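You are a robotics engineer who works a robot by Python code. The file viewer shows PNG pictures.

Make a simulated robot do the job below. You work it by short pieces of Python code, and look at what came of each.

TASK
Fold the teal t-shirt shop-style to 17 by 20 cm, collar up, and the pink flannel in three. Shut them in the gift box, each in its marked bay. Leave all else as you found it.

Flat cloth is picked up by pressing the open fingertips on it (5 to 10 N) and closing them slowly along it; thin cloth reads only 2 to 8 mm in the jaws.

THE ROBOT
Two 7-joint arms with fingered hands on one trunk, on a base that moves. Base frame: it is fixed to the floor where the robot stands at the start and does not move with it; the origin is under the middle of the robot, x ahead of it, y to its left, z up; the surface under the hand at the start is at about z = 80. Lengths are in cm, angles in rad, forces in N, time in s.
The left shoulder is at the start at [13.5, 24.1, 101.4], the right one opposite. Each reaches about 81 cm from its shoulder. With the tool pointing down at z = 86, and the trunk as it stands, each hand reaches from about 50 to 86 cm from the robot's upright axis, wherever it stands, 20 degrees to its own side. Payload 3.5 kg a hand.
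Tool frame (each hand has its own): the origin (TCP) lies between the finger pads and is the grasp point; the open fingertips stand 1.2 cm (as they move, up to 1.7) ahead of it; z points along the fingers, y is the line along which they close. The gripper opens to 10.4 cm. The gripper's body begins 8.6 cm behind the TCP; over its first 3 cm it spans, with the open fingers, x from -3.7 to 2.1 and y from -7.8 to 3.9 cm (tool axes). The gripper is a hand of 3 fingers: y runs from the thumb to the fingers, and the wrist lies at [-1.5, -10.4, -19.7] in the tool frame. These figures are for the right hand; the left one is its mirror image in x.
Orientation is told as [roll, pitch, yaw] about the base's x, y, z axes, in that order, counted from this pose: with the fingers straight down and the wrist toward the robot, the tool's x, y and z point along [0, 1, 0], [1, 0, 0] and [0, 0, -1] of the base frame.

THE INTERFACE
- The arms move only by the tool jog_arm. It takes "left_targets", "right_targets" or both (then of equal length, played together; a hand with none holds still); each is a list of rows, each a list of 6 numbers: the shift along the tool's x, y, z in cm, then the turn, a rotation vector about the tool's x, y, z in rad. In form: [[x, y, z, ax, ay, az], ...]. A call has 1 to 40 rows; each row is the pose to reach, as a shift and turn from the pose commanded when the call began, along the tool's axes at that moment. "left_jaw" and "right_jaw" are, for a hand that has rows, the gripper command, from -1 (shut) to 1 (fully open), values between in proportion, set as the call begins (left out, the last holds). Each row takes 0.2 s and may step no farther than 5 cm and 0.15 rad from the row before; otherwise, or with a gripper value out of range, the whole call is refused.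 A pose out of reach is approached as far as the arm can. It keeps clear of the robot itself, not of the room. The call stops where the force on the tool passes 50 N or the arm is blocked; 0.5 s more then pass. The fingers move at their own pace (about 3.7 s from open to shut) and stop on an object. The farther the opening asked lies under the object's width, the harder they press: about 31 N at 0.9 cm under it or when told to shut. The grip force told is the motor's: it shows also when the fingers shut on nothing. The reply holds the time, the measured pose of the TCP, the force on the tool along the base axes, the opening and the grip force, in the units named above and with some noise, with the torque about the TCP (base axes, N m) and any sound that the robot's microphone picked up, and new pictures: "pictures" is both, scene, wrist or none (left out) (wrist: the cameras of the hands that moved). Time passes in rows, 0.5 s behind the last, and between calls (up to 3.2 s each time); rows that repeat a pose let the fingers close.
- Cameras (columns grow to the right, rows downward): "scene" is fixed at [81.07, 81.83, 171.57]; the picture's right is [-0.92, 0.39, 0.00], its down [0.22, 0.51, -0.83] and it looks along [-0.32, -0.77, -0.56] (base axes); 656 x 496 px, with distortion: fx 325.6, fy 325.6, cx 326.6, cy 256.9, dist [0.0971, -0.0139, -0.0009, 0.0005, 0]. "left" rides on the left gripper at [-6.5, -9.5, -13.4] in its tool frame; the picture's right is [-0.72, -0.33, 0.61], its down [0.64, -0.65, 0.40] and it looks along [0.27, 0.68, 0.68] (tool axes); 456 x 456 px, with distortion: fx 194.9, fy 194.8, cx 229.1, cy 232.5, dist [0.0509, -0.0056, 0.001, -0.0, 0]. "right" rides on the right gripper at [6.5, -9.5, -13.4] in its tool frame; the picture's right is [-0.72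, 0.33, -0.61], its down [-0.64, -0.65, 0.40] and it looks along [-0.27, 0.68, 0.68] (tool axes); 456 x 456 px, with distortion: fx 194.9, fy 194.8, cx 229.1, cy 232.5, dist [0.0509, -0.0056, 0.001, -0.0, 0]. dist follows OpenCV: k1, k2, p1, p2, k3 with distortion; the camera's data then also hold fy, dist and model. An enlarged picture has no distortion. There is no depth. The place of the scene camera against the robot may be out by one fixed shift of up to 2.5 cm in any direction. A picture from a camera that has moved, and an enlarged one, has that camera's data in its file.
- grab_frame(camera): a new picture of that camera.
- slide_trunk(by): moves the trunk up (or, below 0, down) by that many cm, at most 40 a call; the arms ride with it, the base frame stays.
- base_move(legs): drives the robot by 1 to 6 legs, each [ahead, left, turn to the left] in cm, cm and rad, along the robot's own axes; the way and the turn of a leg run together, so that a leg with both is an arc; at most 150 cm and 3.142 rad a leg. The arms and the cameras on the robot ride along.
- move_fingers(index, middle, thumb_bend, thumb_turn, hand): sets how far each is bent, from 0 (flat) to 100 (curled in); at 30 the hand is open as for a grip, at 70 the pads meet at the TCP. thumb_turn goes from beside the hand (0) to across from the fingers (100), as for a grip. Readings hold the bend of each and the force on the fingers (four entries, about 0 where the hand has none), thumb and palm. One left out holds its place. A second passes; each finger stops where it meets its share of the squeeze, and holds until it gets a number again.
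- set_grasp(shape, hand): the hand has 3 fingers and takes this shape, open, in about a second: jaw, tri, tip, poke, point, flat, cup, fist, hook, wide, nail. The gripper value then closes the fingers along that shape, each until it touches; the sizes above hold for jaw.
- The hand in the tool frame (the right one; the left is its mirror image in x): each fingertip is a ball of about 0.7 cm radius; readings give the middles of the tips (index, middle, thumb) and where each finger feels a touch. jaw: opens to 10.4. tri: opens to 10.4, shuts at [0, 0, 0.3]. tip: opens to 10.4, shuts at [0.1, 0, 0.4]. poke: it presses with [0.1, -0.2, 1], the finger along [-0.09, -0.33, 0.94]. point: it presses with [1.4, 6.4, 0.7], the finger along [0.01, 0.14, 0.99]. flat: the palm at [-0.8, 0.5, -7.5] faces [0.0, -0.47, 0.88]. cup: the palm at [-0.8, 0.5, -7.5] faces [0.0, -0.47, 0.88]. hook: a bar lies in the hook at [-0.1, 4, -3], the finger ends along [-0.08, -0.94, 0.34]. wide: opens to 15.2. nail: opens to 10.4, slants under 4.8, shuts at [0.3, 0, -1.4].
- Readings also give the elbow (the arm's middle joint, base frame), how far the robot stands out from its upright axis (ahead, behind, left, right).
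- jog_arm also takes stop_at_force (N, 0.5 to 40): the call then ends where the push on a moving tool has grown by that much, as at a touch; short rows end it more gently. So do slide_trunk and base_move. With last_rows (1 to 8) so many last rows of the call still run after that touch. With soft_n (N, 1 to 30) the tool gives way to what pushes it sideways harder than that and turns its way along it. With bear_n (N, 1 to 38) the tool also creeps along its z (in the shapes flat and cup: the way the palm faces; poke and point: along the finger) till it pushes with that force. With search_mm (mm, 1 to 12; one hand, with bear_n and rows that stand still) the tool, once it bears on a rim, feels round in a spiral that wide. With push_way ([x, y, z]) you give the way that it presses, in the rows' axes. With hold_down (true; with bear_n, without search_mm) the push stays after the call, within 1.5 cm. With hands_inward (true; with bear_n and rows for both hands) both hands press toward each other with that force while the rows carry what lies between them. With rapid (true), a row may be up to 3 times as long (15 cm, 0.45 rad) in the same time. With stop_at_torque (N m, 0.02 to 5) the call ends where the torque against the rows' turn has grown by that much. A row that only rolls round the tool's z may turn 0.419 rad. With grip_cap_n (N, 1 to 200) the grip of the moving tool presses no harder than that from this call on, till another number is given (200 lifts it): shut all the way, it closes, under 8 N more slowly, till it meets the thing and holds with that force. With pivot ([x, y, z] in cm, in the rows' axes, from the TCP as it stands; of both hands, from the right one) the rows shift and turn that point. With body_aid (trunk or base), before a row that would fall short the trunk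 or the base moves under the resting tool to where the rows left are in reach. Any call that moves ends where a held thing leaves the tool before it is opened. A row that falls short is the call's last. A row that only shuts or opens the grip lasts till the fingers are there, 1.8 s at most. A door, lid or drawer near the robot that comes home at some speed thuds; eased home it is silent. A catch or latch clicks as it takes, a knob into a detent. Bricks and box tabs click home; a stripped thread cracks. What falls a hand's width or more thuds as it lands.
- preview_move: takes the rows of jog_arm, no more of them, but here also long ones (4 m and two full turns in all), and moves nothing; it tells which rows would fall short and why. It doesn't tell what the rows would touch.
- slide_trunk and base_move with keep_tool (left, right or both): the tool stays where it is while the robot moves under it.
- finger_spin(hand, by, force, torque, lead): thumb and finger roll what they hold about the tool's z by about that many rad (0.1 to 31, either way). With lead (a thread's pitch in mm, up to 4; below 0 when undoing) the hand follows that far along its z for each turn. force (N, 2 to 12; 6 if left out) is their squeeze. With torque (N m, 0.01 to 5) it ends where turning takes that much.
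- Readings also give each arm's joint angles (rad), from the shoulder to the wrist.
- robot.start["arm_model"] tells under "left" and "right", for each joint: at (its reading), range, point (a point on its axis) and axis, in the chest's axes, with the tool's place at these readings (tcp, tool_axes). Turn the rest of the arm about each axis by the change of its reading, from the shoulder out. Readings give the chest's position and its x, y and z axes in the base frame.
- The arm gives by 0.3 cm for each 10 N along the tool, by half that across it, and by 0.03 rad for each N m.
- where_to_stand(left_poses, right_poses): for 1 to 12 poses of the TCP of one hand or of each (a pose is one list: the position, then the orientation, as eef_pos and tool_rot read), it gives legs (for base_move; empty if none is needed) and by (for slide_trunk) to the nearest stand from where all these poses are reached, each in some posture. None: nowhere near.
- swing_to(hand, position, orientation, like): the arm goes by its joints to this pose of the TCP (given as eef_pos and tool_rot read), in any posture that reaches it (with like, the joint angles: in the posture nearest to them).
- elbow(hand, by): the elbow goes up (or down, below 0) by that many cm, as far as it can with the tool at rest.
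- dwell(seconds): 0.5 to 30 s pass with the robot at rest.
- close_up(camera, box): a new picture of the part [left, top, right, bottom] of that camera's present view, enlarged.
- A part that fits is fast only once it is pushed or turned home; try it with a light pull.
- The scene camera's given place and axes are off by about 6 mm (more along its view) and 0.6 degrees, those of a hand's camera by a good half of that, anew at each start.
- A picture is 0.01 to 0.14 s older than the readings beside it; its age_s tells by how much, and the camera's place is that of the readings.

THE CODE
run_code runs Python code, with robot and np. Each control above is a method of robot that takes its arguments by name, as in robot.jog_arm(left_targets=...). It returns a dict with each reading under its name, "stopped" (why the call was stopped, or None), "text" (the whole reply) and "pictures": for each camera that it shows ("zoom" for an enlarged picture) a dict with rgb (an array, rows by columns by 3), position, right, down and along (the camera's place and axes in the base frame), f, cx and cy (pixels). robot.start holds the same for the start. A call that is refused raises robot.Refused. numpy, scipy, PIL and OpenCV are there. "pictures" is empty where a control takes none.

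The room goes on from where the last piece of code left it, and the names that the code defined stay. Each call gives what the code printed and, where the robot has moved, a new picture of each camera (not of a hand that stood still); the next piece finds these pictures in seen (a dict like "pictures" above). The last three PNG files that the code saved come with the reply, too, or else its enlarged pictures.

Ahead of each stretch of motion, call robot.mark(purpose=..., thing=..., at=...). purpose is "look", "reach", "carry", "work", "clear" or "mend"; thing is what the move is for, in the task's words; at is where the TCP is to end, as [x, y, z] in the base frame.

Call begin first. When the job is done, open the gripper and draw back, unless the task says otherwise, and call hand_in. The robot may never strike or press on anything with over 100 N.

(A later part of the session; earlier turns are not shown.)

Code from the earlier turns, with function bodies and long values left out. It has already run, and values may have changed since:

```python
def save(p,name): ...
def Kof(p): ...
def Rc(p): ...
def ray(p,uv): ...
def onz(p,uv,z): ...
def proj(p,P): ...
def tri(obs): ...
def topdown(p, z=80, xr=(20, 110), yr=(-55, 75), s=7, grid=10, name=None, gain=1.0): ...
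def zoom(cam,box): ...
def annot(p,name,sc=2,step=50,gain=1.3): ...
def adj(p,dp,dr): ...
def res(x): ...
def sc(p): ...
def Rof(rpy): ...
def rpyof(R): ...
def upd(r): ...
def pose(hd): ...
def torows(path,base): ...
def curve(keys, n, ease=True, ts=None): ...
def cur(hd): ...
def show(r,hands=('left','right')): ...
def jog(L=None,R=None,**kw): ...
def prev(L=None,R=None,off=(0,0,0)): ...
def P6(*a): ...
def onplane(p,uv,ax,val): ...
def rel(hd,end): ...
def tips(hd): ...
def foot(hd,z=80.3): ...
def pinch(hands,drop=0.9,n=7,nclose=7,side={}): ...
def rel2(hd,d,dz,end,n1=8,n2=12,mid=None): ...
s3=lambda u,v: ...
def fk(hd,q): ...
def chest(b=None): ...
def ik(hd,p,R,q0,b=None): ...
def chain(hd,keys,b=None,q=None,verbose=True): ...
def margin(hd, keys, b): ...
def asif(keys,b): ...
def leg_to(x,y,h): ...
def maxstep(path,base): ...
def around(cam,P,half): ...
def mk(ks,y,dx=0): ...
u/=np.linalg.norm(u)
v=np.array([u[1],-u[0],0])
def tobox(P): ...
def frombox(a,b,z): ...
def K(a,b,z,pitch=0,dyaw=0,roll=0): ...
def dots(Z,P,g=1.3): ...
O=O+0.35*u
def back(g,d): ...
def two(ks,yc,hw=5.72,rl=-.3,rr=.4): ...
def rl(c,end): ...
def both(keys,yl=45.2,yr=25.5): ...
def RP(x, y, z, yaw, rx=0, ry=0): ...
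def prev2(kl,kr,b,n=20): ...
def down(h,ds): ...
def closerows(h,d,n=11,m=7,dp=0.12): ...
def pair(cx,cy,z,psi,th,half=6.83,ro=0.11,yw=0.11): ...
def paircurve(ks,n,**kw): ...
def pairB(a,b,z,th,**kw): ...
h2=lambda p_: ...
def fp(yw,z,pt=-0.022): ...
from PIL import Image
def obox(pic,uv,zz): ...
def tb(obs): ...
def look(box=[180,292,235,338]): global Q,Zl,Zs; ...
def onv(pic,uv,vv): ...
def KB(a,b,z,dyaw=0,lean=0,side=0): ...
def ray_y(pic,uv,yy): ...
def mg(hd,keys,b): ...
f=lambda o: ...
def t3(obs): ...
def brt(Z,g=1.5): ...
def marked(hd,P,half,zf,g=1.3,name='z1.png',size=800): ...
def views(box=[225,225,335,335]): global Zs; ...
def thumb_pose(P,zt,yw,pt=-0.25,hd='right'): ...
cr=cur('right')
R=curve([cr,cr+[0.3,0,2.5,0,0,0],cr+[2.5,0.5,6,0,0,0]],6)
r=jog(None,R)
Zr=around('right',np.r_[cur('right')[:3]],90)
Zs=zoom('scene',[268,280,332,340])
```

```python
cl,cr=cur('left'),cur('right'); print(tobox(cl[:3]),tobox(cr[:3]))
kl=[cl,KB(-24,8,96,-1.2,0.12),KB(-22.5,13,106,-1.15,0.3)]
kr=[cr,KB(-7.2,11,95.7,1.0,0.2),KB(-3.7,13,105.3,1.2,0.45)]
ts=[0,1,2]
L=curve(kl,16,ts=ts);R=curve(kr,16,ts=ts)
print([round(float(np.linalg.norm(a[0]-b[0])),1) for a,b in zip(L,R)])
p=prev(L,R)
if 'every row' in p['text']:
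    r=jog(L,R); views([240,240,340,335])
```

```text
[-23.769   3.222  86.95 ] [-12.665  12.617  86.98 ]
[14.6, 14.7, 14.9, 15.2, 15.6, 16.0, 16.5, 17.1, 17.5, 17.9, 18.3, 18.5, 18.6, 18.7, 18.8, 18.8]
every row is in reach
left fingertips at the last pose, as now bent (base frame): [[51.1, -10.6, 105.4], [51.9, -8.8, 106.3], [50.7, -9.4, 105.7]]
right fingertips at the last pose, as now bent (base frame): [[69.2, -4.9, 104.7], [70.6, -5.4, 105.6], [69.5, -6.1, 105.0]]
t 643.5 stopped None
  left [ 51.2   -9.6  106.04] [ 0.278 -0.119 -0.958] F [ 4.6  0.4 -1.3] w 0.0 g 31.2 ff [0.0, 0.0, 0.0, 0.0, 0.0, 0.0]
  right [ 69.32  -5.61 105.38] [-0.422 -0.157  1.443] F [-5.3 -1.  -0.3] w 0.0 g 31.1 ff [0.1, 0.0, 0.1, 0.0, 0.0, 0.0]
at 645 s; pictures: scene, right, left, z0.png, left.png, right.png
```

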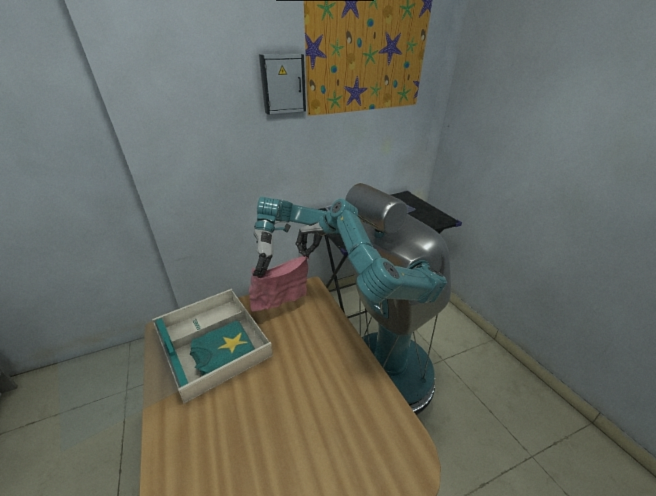

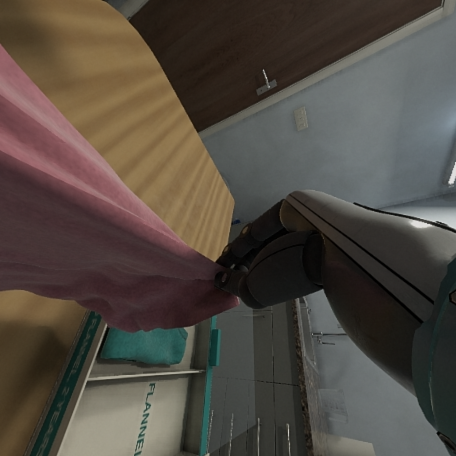

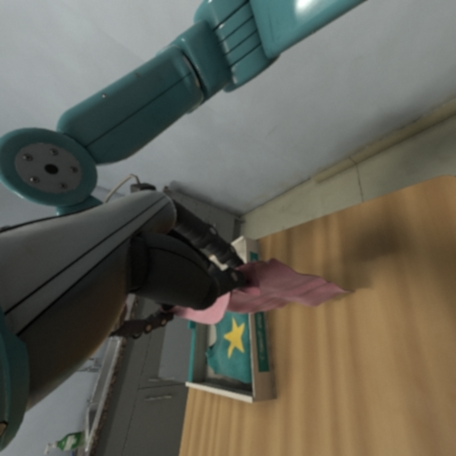

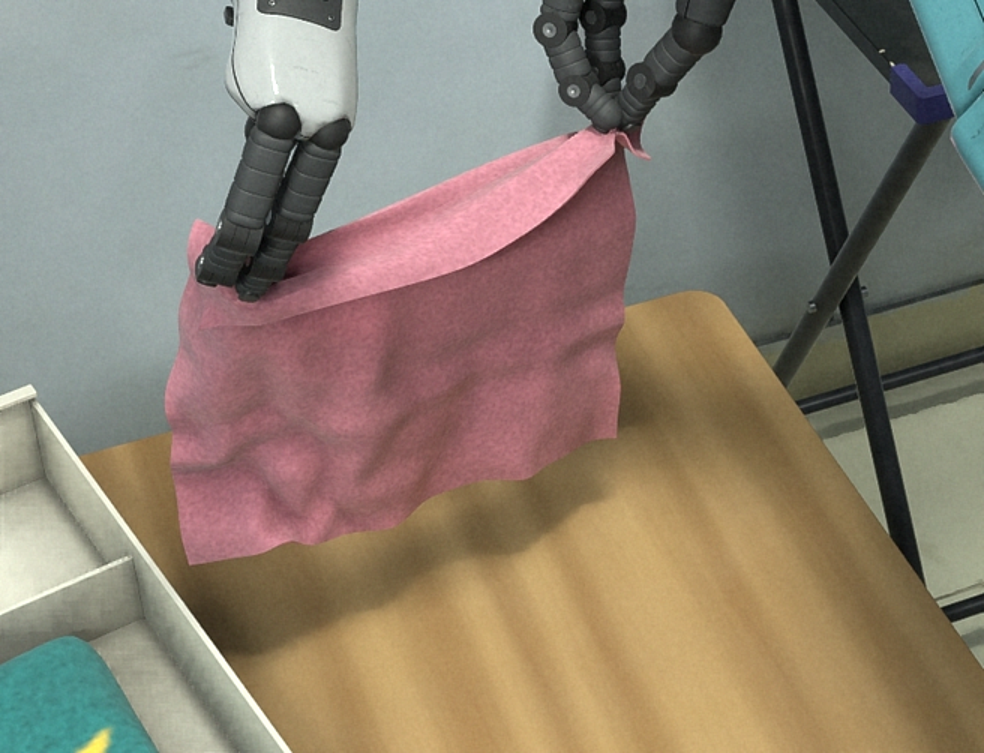

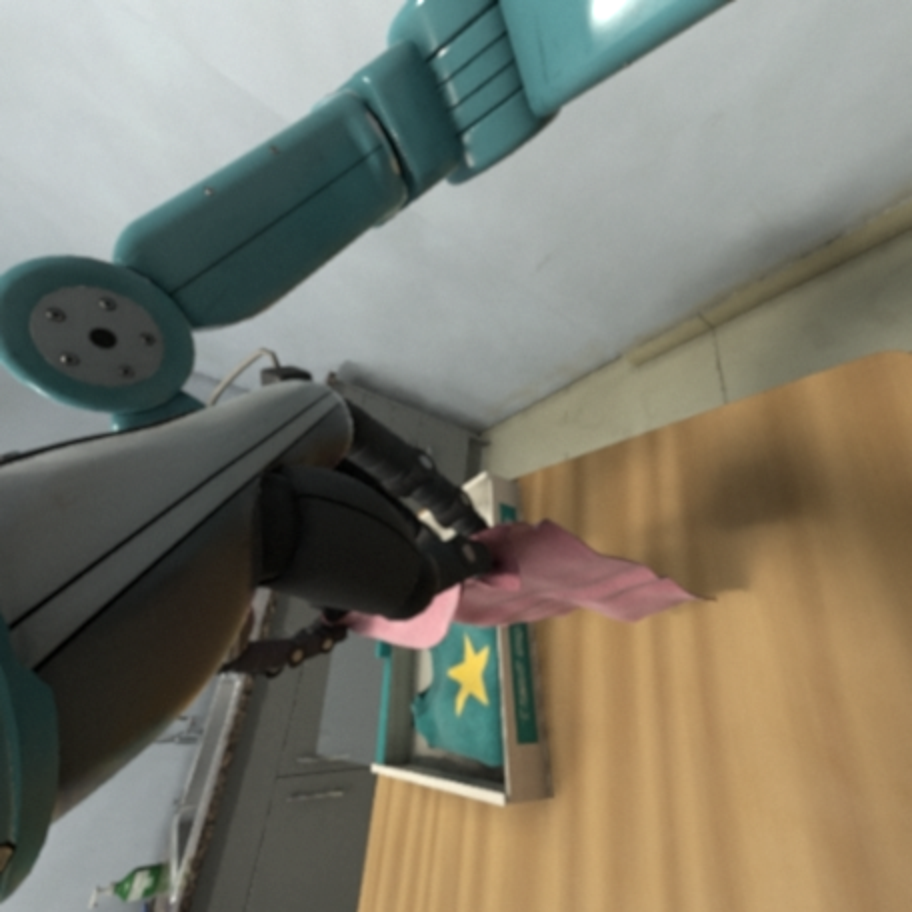

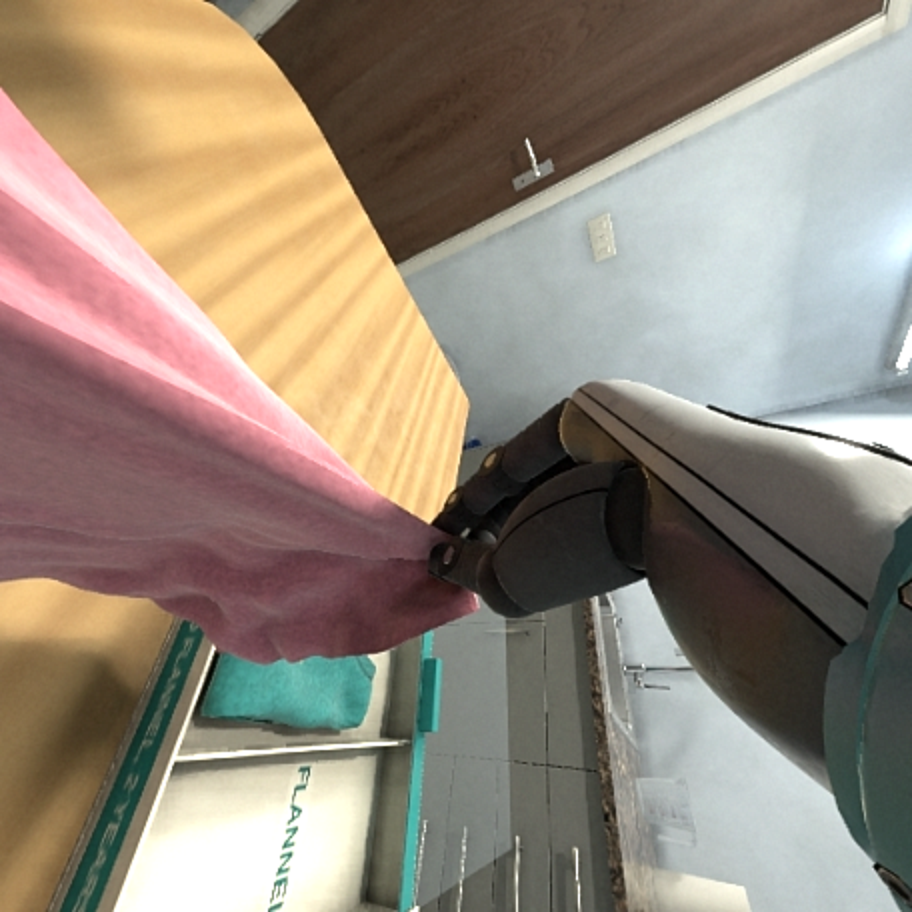

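```python
S=sc(Zs); k0=656/984
print(tobox(cur('left')[:3]),tobox(cur('right')[:3]))
print('C2',tb([(S,(617*k0,437*k0)),(Ql,(718/2,600/2))]))
for nm,uv in [('C2',(617,437)),('C4',(189,564)),('b1',(300,545)),('b2',(400,525)),('b3',(450,490)),('b4',(525,478)),('far side',(165,400)),('far top',(195,222)),('near side',(636,210)),('near2',(618,340))]:
    print(nm,[np.round(onv(S,(uv[0]*k0,uv[1]*k0),vv),1).tolist() for vv in (12,13,14)])
Zr=zoom('right',[60,250,260,380]); Image.fromarray(brt(Zr,2.0)).resize((900,900),Image.BICUBIC).save('z2.png')
Zl=zoom('left',[150,230,380,350]); Image.fromarray(brt(Zl,1.4)).resize((900,900),Image.BICUBIC).save('z1.png')
```

```text
[-22.417  13.081 106.04 ] [ -3.863  12.962 105.38 ]
C2 (array([-22.6,  13.5,  86. ]), array([0.64, 0.64]))
C2 [[-21.1, 12.0, 88.2], [-21.7, 13.0, 87.2], [-22.2, 14.0, 86.3]]
C4 [[0.7, 12.0, 91.7], [0.4, 13.0, 90.7], [0.1, 14.0, 89.8]]
b1 [[-4.4, 12.0, 90.0], [-4.8, 13.0, 89.1], [-5.2, 14.0, 88.1]]
b2 [[-9.3, 12.0, 88.7], [-9.8, 13.0, 87.7], [-10.2, 14.0, 86.7]]
b3 [[-12.0, 12.0, 89.4], [-12.5, 13.0, 88.5], [-13.0, 14.0, 87.5]]
b4 [[-16.0, 12.0, 88.2], [-16.5, 13.0, 87.2], [-17.0, 14.0, 86.2]]
far side [[0.5, 12.0, 100.9], [0.2, 13.0, 100.0], [-0.1, 14.0, 99.2]]
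far top [[-2.0, 12.0, 109.0], [-2.3, 13.0, 108.3], [-2.7, 14.0, 107.5]]
near side [[-22.7, 12.0, 101.1], [-23.3, 13.0, 100.3], [-23.9, 14.0, 99.5]]
near2 [[-21.4, 12.0, 94.1], [-22.0, 13.0, 93.2], [-22.6, 14.0, 92.2]]
at 646 s; pictures: z2.png, z1.png
```

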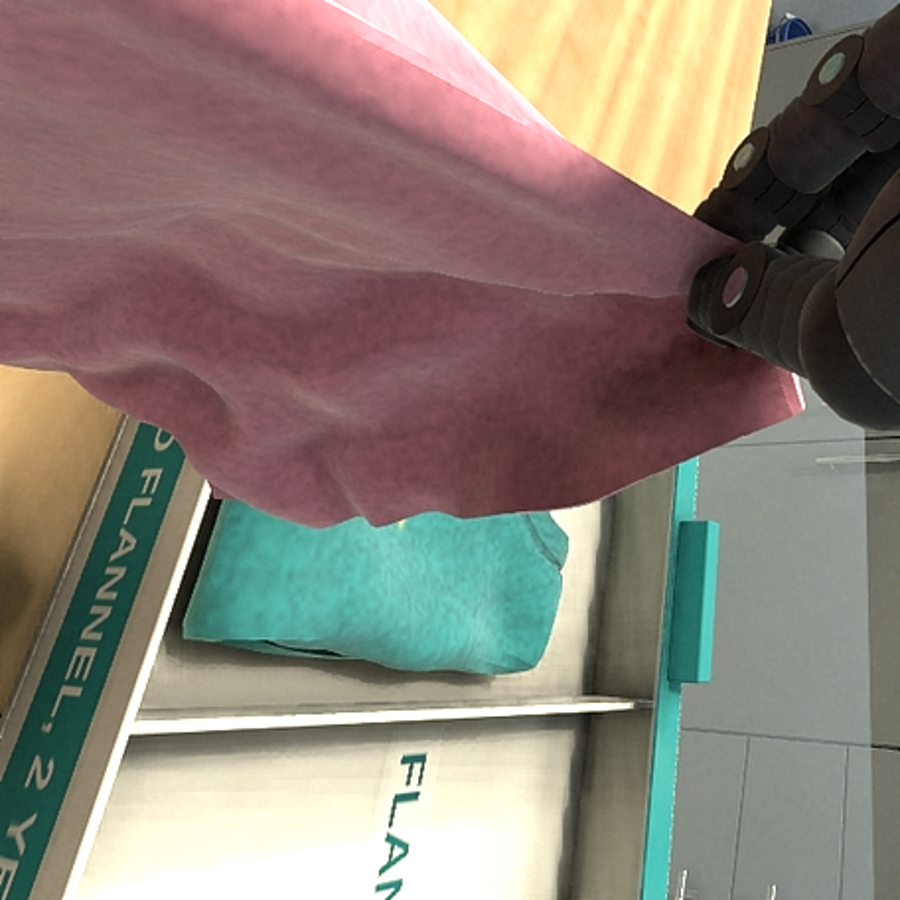

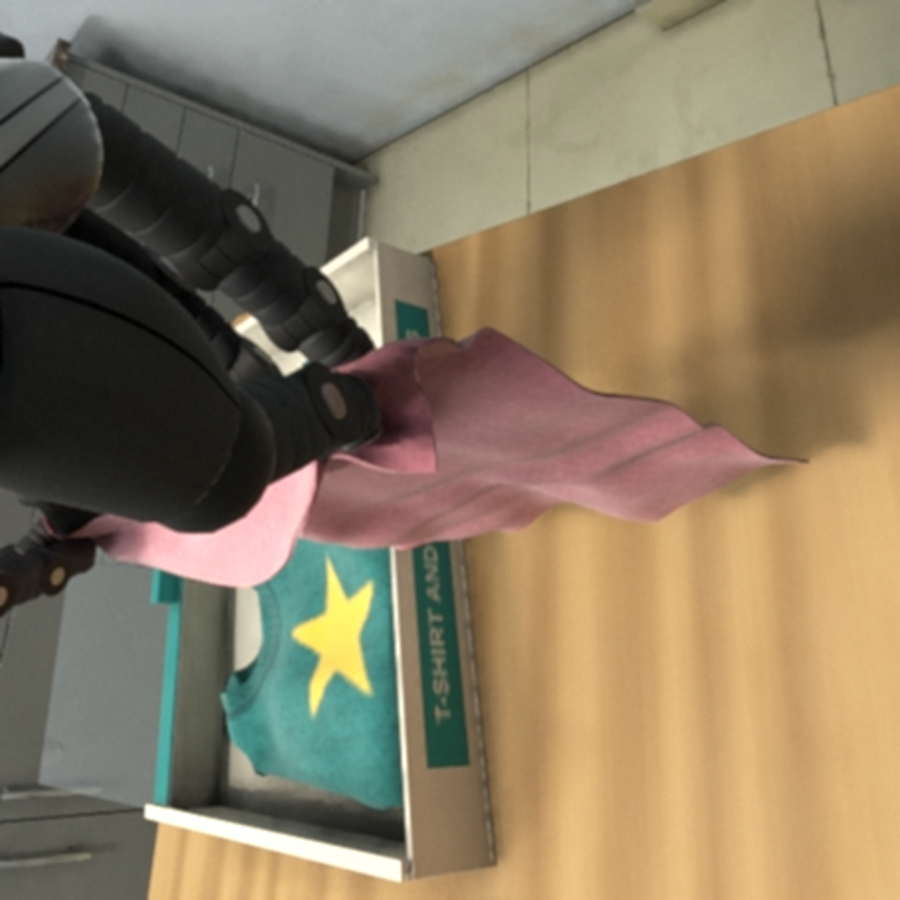

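```python
k1=456/900
print('C4',tb([(S,(189*k0,564*k0)),(Zr,(216*k1,497*k1))]))
print('far top',tb([(S,(195*k0,222*k0)),(Zr,(802*k1,410*k1))]))
print('far side kink',tb([(S,(171*k0,467*k0)),(Zr,(320*k1,526*k1))]),tb([(S,(166*k0,405*k0)),(Zr,(375*k1,525*k1))]))
print('C2',tb([(S,(617*k0,437*k0)),(Zl,(807*k1,461*k1))]))
print('b4',tb([(S,(525*k0,478*k0)),(Zl,(655*k1,520*k1))]))
print('near side',tb([(S,(636*k0,210*k0)),(Zl,(487*k1,328*k1))]))
print('ear',tb([(S,(650*k0,157*k0)),(Zl,(437*k1,472*k1))]))
print('left tips',[np.round(tobox(t),1).tolist() for t in tips('left')]); print('right tips',[np.round(tobox(t),1).tolist() for t in tips('right')])
print(proj(S,tips('left'))/k0,proj(S,tips('right'))/k0)
```

```text
C4 (array([-0.6, 16.3, 87.6]), array([0.07, 0.07]))
far top (array([ -3.1,  15.7, 106.4]), array([0.1, 0.1]))
far side kink (array([-0.9, 17.2, 92.6]), array([0.06, 0.06])) (array([-1.5, 17.5, 95.5]), array([0.39, 0.39]))
C2 (array([-22.6,  14.2,  85.7]), array([0.28, 0.28]))
b4 (array([-16.8,  13.1,  86.7]), array([0.36, 0.36]))
near side (array([-23.2,  14.4, 100.6]), array([1.2, 1.2]))
ear (array([-23.2,  11.2, 104.1]), array([0.18, 0.18]))
left tips [[-22.6, 14.1, 105.5], [-21.5, 12.4, 106.3], [-22.6, 12.8, 105.7]]
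right tips [[-4.0, 12.2, 104.9], [-2.7, 13.0, 105.7], [-3.9, 13.4, 105.2]]
[[607.145 111.062]
 [604.466 120.781]
 [622.981 120.67 ]] [[251.03  283.797]
 [213.1   269.692]
 [236.894 264.938]]
at 646 s; pictures: none, as the robot has not moved
```

```python
def handpts(hd,w=0):
    sx=1 if hd=='right' else -1; P=[]
    def seg(pts,xc,hw,sg):
        pts=np.array(pts,float)
        for i in range(len(pts)-1):
            for t in np.linspace(0,1,4):
                y,h=pts[i]*(1-t)+pts[i+1]*t; y=y+sg*w/2*np.clip(1-h/9,0,1)
                for dx,dy in ((0,0),(hw*.7,.3),(-hw*.7,.3),(hw,.9),(-hw,.9)): P.append([sx*(xc+dx),y-sg*dy,-h])
    seg([(0.6,-1.1),(1.5,-0.6),(2.3,0.9),(3.0,2.7),(3.4,5),(3.7,7.2)],0.6,0.95,1)
    seg([(0.6,-1.1),(2.3,-0.4),(3.1,1.2),(3.8,2.5),(4.0,4.9),(3.9,7.2)],-1.1,0.95,1)
    seg([(-0.7,-1.0),(-1.6,-0.2),(-2.8,2.2),(-3.8,5)],0,1.05,-1)
    seg([(-3.8,5),(-5.8,7.5),(-7.8,10)],-0.3,2.0,-1)
    for dx in (-2.2,2.2):
        for dy in (-2.2,2.2):
            for dz in (-2.2,2.2): P.append([sx*(6.5+dx),-9.5+dy,-13.4+dz])
    return np.array(P)
OBS={'front':([0,0,80],[0.5,34.2,85.3]),'right':([0,33.7,80],[28.7,34.2,86.25]),'rail':([0,33.1,85.0],[28.7,34.2,86.25]),'div':([0,21.5,80],[28.7,21.9,84.2]),'bar':([25.7,0.5,85.2],[55,33.7,86.0]),'handle':([26,13.7,86],[27.5,20.7,87.3]),'shirt':([3.5,1.8,80],[22.8,20.2,83.4])}
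def clear(hd,k,w=0):
    p_,Rm=(np.array(k[:3]),Rof(k[3:])) if len(k)==6 else k
    W=handpts(hd,w)@Rm.T+p_; B=np.c_[(W-O)@u,(W-O)@v,W[:,2]]
    out={}
    for nm,(lo,hi) in OBS.items():
        d=np.maximum(np.array(lo)-B,B-np.array(hi)); dd=np.linalg.norm(np.maximum(d,0),axis=1)+np.minimum(d.max(1),0)
        out[nm]=dd.min()
    nm=min(out,key=out.get); return nm,round(float(out[nm]),1),round(float(B[:,2].min()),1)
# side>0 : tool points to the left (+y), side<0 : to the right
KLs=[KB(3.2,31.3,103,-1.25,0.4),KB(3.2,30.2,100.8,-1.25,0.4),KB(3.2,22.3,92.8,-1.3,0.2),KB(3.3,29.8,85.0,-1.35,0.05,-0.35),KB(3.4,27.3,82.6,-1.35,0.0,-0.1)]
KRs=[KB(21.2,29.7,100.8,1.3,0.5),KB(21.2,28.6,98.6,1.3,0.5),KB(21.2,21,90.6,1.3,0.5),KB(21.2,29.2,83.0,1.25,0.45,-0.2),KB(21.2,28.2,82.3,1.25,0.45,-0.1)]
print([clear('left',k) for k in KLs]); print([clear('right',k) for k in KRs])
for b in [(16.3,-10,0.12),(16.3,-11,0.18),(16.3,-13,0.18)]:
    print(b,'\n L',f(margin('left',KLs,b)),'\n R',f(margin('right',KRs,b)))
```

```text
[('rail', 15.2, 101.4), ('rail', 13.2, 99.2), ('front', 6.3, 91.4), ('rail', 1.2, 83.8), ('front', 1.3, 81.4)]
[('rail', 13.3, 99.1), ('rail', 11.6, 96.9), ('handle', 4.2, 88.9), ('rail', 1.6, 81.3), ('rail', 1.7, 80.6)]
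(16.3, -10, 0.12) 
 L [(0.0, 54.6, 0.15), (0.0, 53.1, 0.22), (0.0, 49.3, 0.5), (0.0, 52.1, 0.41), (0.0, 53.7, 0.34)] 
 R [(0.4, 58.3, 0.18), (0.0, 58.1, 0.3), (0.0, 56.2, 0.63), (0.0, 55.7, 0.75), (0.0, 56.2, 0.71)]
(16.3, -11, 0.18) 
 L [(0.0, 55.5, 0.07), (0.0, 54.1, 0.15), (0.0, 50.6, 0.42), (0.0, 53.4, 0.31), (0.0, 55.0, 0.23)] 
 R [(0.0, 57.6, 0.47), (0.0, 56.9, 0.6), (0.0, 55.0, 0.76), (0.0, 54.4, 0.87), (0.0, 54.9, 0.85)]
(16.3, -13, 0.18) 
 L [(0.0, 54.5, 0.15), (0.0, 53.1, 0.22), (0.0, 49.8, 0.48), (0.0, 52.6, 0.38), (0.0, 54.2, 0.3)] 
 R [(0.0, 57.7, 0.44), (0.0, 57.1, 0.57), (0.0, 55.4, 0.7), (0.0, 54.8, 0.82), (0.0, 55.1, 0.81)]
at 646 s; pictures: none, as the robot has not moved
```

```python
def fakecam(hd,k):
    Q=dict(robot.start['pictures'][hd]); p0=np.array(robot.start[hd+'_eef_pos']); R0_=Rof(robot.start[hd+'_tool_rot'])
    Rm=Rof(k[3:]); T=Rm@R0_.T
    Q['position']=np.array(k[:3])+T@(np.array(Q['position'])-p0)
    for n in ('right','down','along'): Q[n]=T@np.array(Q[n])
    return Q
Ca=fakecam('left',[47.82,-0.24,86.97,-0.002,0.017,-1.002]); Cb=fakecam('left',[47.8,0.08,82.01,0,0.075,-1.004])
print(Ca['position'],Cb['position'])
print('edge',np.round(onz(Ca,[(325,102),(357,240),(385,365)],80),1).tolist())
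for zz in (0,15,30,50,70):
    print(zz,np.round(onz(Ca,[(362,240),(394,360),(423,270)],zz)[:,:2],1).tolist(),np.round(onz(Cb,[(350,215),(383,350),(411,265)],zz)[:,:2],1).tolist())
print(t3([(Ca,(362,240)),(Cb,(350,215))]),t3([(Ca,(392,366)),(Cb,(379,357))]))
```

```text
[ 37.386   4.007 100.483] [37.781  3.661 96.02 ]
edge [[40.0, -26.0, 80.0], [39.0, -4.5, 80.0], [38.9, 5.2, 80.0]]
0 [[43.6, -37.6], [42.0, 7.8], [27.6, -22.8]] [[43.2, -43.2], [41.7, 9.7], [28.2, -18.9]]
15 [[42.6, -31.4], [41.3, 7.2], [29.1, -18.8]] [[42.3, -35.9], [41.1, 8.8], [29.7, -15.3]]
30 [[41.7, -25.2], [40.6, 6.7], [30.5, -14.8]] [[41.5, -28.6], [40.5, 7.8], [31.2, -11.8]]
50 [[40.5, -16.9], [39.7, 5.9], [32.5, -9.4]] [[40.4, -18.8], [39.7, 6.6], [33.2, -7.1]]
70 [[39.3, -8.6], [38.8, 5.2], [34.4, -4.1]] [[39.2, -9.0], [38.8, 5.3], [35.2, -2.4]]
(array([38.9, -6.2, 75.8]), array([0.01, 0.01])) (array([38.8,  5.4, 76.4]), array([0.09, 0.09]))
at 646 s; pictures: none, as the robot has not moved
```

```python
robot.mark(purpose='carry',thing='pink flannel',at=[float(x) for x in frombox(21.2,29.7,101)])
r=upd(robot.base_move(legs=[leg_to(16.0,-12.3,0.17)])); print(r['robot x, y, heading'],r['stopped']); show(r); print(tobox(cur('left')[:3]),tobox(cur('right')[:3]))
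```

```text
[16.16, -12.64, 0.168] None
t 647.2 stopped None
  left [ 59.61 -11.52 106.01] [ 0.278 -0.119 -0.909] F [ 4.9  0.3 -0.3] w 0.0 g 30.9 ff [0.0, 0.0, 0.0, 0.0, 0.0, 0.0]
  right [ 77.53  -6.65 105.36] [-0.422 -0.157  1.492] F [-5.  -1.2  0.1] w 0.0 g 30.6 ff [0.1, 0.0, 0.0, 0.0, 0.0, 0.0]
[-14.593  16.715 106.01 ] [  3.948  15.693 105.36 ]
at 647 s; pictures: scene, right, left
```

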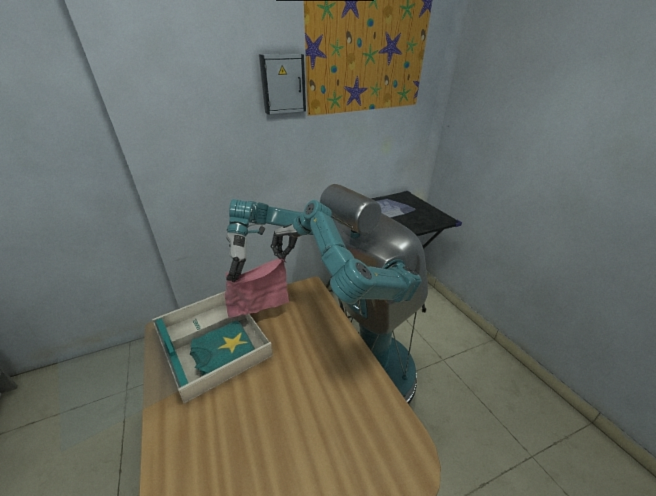

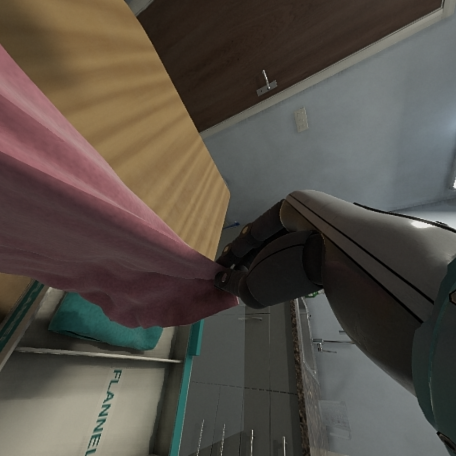

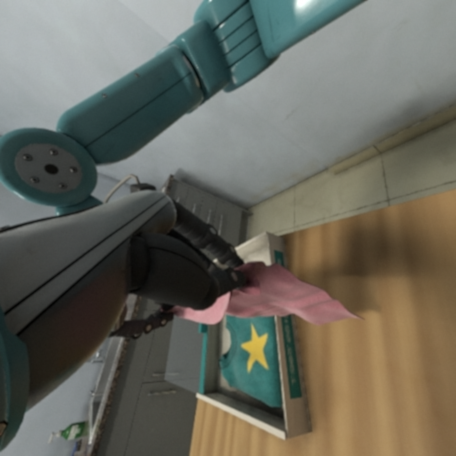

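```python
cl,cr=cur('left'),cur('right')
kl=[cl,KB(-6,23,107.8,-1.15,0.38),KB(2.5,28,107.6,-1.2,0.45),KB(3.9,29.6,105.6,-1.25,0.45),KB(3.9,30.2,102.8,-1.25,0.4)]
kr=[cr,KB(11.9,21.8,106.2,1.25,0.48),KB(20.3,26.7,105.5,1.28,0.55),KB(21.7,28.2,103.4,1.3,0.55),KB(21.7,28.7,100.6,1.3,0.52)]
ts=[0,6,12,15,18]
L=curve(kl,18,ts=ts,ease=False);R=curve(kr,18,ts=ts,ease=False)
print([round(float(np.linalg.norm(a[0]-b[0])),1) for a,b in zip(L,R)])
p=prev(L,R)
def bayviews():
    global Zs,Ql,Qr
    Zs=zoom('scene',[160,255,260,345]); Image.fromarray(brt(Zs)).resize((984,753),Image.BICUBIC).save('z0.png')
    for h,g in (('left',1.3),('right',1.9)):
        Q=robot.grab_frame(camera=h)['pictures'][h]; globals()['Q'+h[0]]=Q; Image.fromarray(brt(Q,g)).resize((912,912),Image.BICUBIC).save(h+'.png')
    print(np.round(tobox(cur('left')[:3]),1),np.round(tobox(cur('right')[:3]),1))
if 'every row' in p['text']:
    r=jog(L,R); bayviews()
```

```text
[18.4, 18.3, 18.2, 18.1, 18.1, 18.0, 18.0, 17.9, 17.9, 17.9, 18.0, 18.0, 18.0, 18.0, 18.0, 18.0, 18.0, 18.0]
every row is in reach
left fingertips at the last pose, as now bent (base frame): [[80.4, -21.9, 102.2], [81.2, -20.1, 103.2], [80.1, -20.6, 102.5]]
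right fingertips at the last pose, as now bent (base frame): [[97.2, -15.0, 100.1], [98.6, -15.4, 101.0], [97.6, -16.2, 100.4]]
t 655.7 stopped None
  left [ 80.4  -20.89 102.83] [ 0.387 -0.126 -1.066] F [ 0.7 -0.9 -0.8] w 0.0 g 31.1 ff [0.0, 0.1, 0.1, 0.1, 0.0, 0.1]
  right [ 97.54 -15.66 100.65] [-0.504 -0.131  1.543] F [-1.2  0.1  0.2] w 0.0 g 31.2 ff [0.0, 0.0, 0.0, 0.0, 0.1, 0.1]
[  3.8  30.2 102.8] [ 21.6  28.7 100.6]
at 656 s; pictures: scene, right, left, z0.png, left.png, right.png
```

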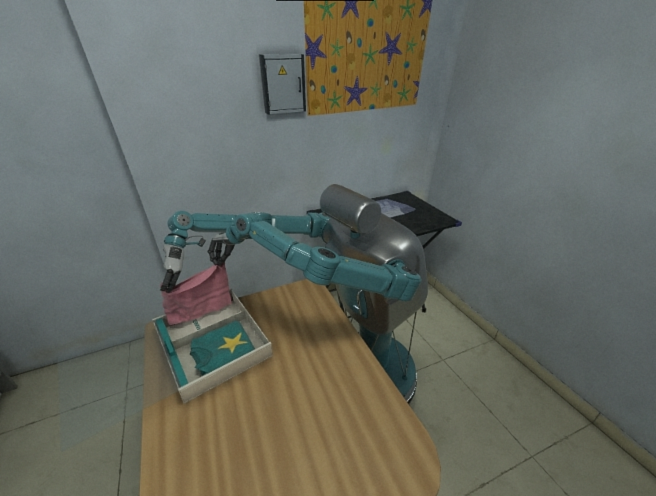

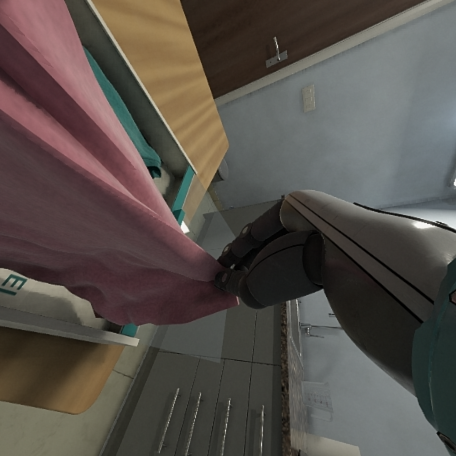

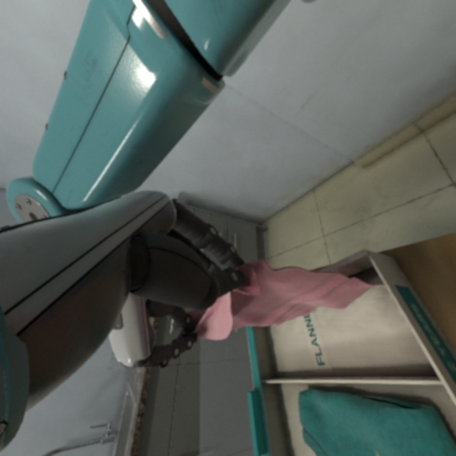

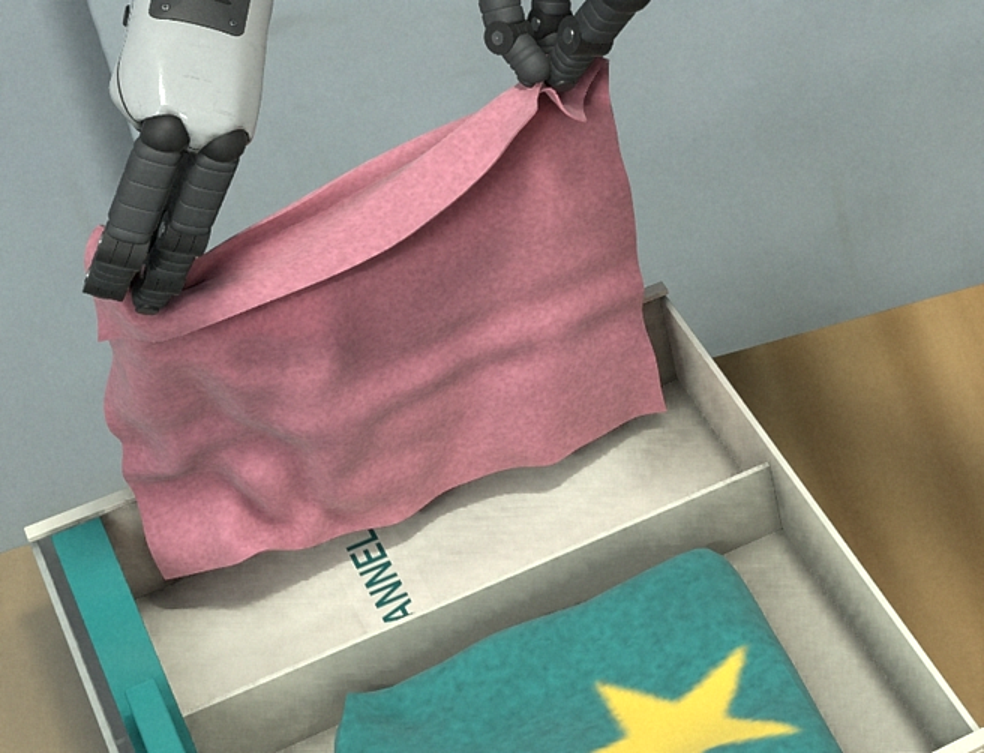

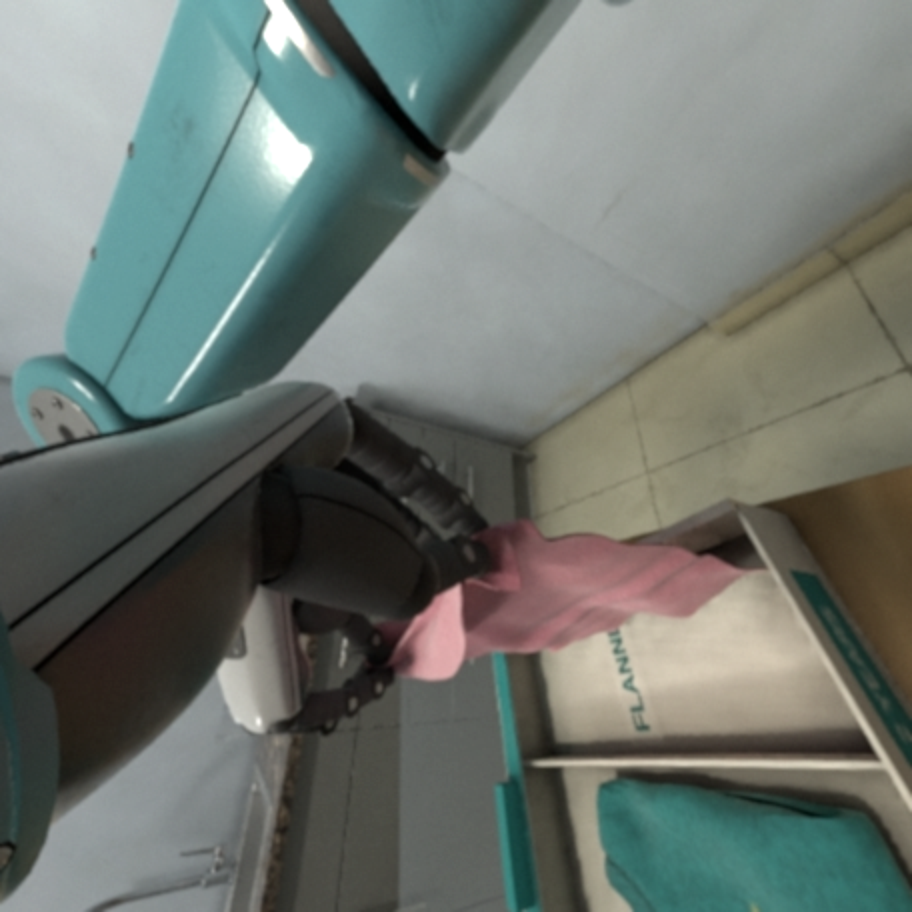

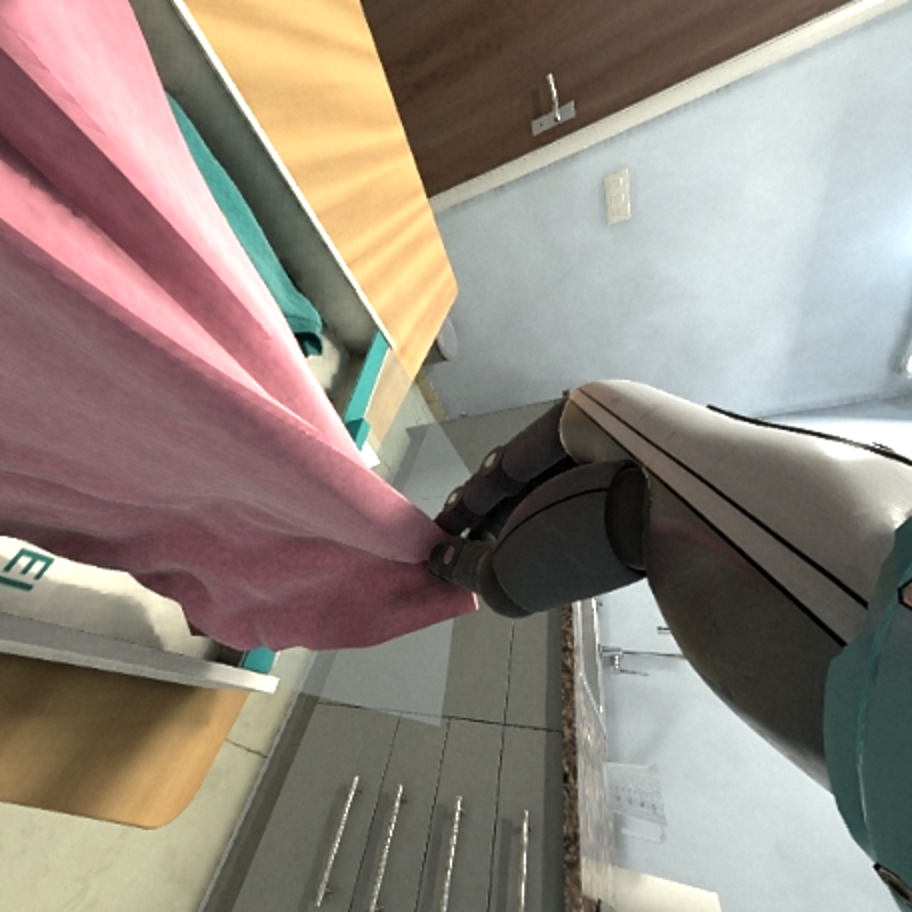

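```python
S=sc(Zs)
Zl=zoom('left',[280,250,400,340]); Image.fromarray(brt(Zl,1.4)).resize((900,900),Image.BICUBIC).save('z1.png')
Zr=zoom('right',[0,240,150,350]); Image.fromarray(brt(Zr,2.0)).resize((900,900),Image.BICUBIC).save('z2.png')
print('C2',tb([(S,(666*k0,411*k0)),(Ql,(752/2,570/2))]))
print('b4',tb([(S,(560*k0,462*k0)),(Ql,(690/2,617/2))]))
print('C4',tb([(S,(166*k0,578*k0)),(Qr,(192/2,634/2))]))
print('div end',tb([(S,(768*k0,466*k0)),(Ql,(882/2,765/2))]),'rail near',tb([(S,(665*k0,285*k0)),(Ql,(728/2,499/2))]),'rail far',tb([(S,(25*k0,532*k0)),(Qr,(277/2,690/2))]))
for uv in [(660,415),(560,468),(450,510),(360,545),(260,585),(150,604)]: print('shadow',obox(S,(uv[0]*k0,uv[1]*k0),80.4))
```

```text
C2 (array([ 2.5, 30.6, 82.3]), array([0.31, 0.31]))
b4 (array([ 7.7, 29.1, 82.7]), array([0.06, 0.06]))
C4 (array([24.6, 32. , 82.7]), array([0.14, 0.14]))
div end (array([ 0.7, 21.2, 84.9]), array([0.15, 0.15])) rail near (array([ 0.2, 33.8, 86.6]), array([0.03, 0.03])) rail far (array([29. , 34. , 86.4]), array([0.19, 0.19]))
shadow [ 2.1 32.3 80.4]
shadow [ 7.4 31.4 80.4]
shadow [12.6 31.6 80.4]
shadow [16.7 31.7 80.4]
shadow [21.1 31.7 80.4]
shadow [25.4 33.3 80.4]
at 656 s; pictures: z1.png, z2.png
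```

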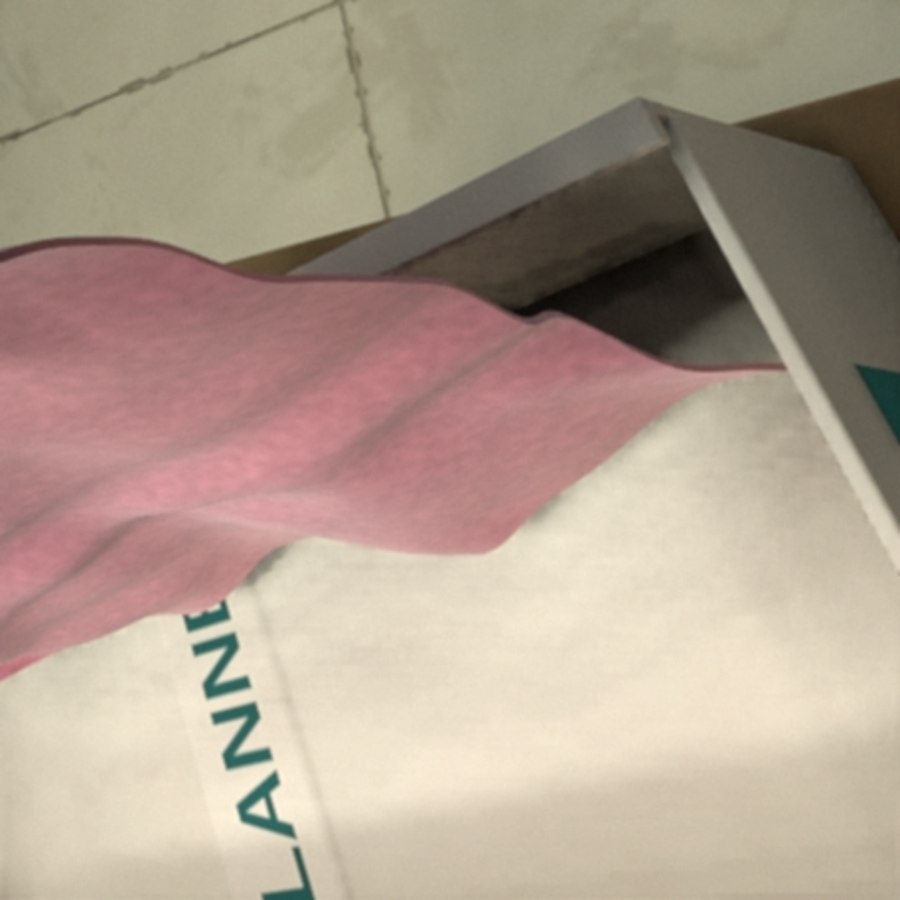

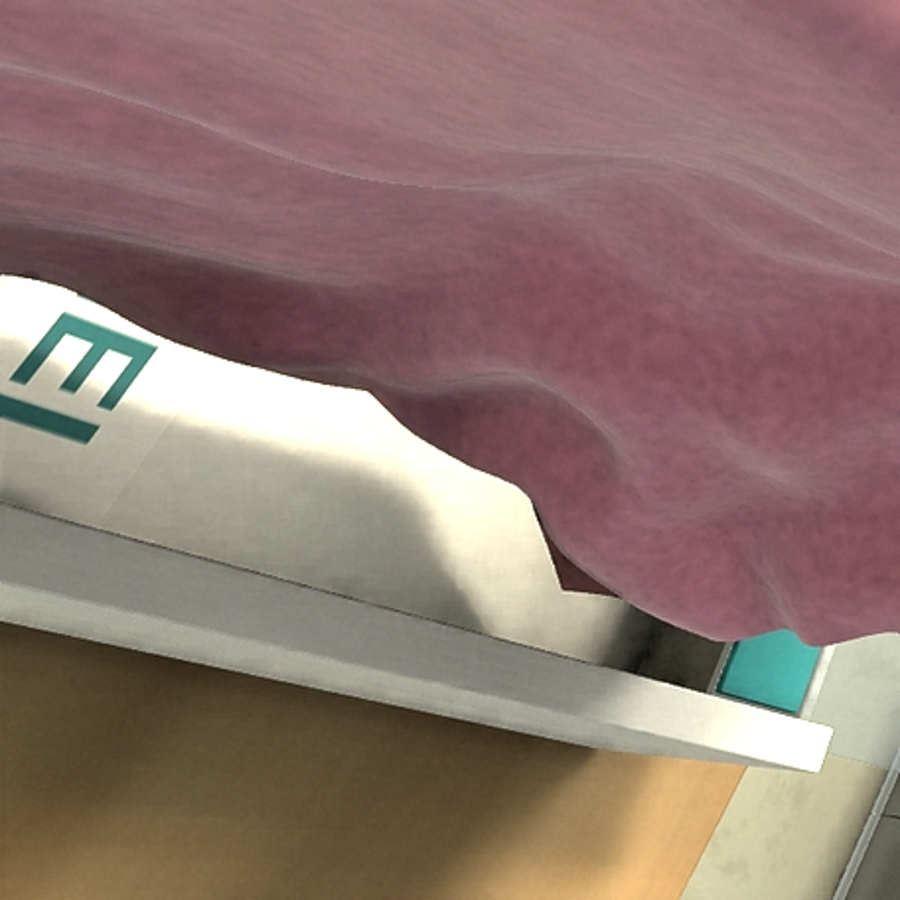

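```python
robot.mark(purpose='work',thing='pink flannel',at=[float(x) for x in frombox(21.7,22.6,90.7)])
cl,cr=cur('left'),cur('right')
kl=[cl,KB(3.9,31.2,102.1,-1.25,0.4),KB(3.9,30.6,101.0,-1.25,0.38),KB(3.9,27.8,99.3,-1.27,0.33),KB(3.9,25.2,96.4,-1.3,0.26),KB(3.9,23.6,93.5,-1.3,0.2)]
kr=[cr,KB(21.6,29.5,99.7,1.3,0.52),KB(21.6,29.0,98.3,1.3,0.52),KB(21.6,26.4,96.5,1.3,0.5),KB(21.6,24.1,93.6,1.3,0.5),KB(21.6,22.6,90.7,1.3,0.48)]
ts=[0,3,6,11,16,20]
L=curve(kl,20,ts=ts,ease=False);R=curve(kr,20,ts=ts,ease=False)
print([round(float(np.linalg.norm(a[0]-b[0])),1) for a,b in zip(L,R)], clear('right',R[-1]),clear('left',L[-1]))
p=prev(L,R)
if 'every row' in p['text']:
    r=jog(L,R); bayviews()
```

```text
[18.0, 18.0, 17.9, 18.0, 18.0, 18.0, 18.0, 18.0, 18.0, 18.0, 18.0, 18.0, 18.0, 18.0, 18.0, 18.0, 18.0, 17.9, 17.9, 17.9] ('handle', 4.4, 89.0) ('front', 7.1, 92.1)
every row is in reach
left fingertips at the last pose, as now bent (base frame): [[78.9, -15.4, 92.9], [80.0, -13.7, 93.7], [78.7, -14.1, 93.2]]
right fingertips at the last pose, as now bent (base frame): [[95.9, -9.0, 90.2], [97.3, -9.4, 91.1], [96.3, -10.2, 90.5]]
t 660.4 stopped None
  left [ 79.07 -14.43  93.53] [ 0.192 -0.054 -1.091] F [ 1.5  0.4 -0.6] w 0.0 g 31.2 ff [0.0, 0.0, 0.0, 0.0, 0.0, 0.1]
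  right [96.24 -9.71 90.73] [-0.468 -0.124  1.543] F [-2.4 -0.5  0.5] w 0.0 g 30.9 ff [0.1, 0.1, 0.0, 0.0, 0.0, 0.0]
[ 3.8 23.6 93.5] [21.6 22.6 90.7]
at 661 s; pictures: scene, right, left, z0.png, left.png, right.png
```

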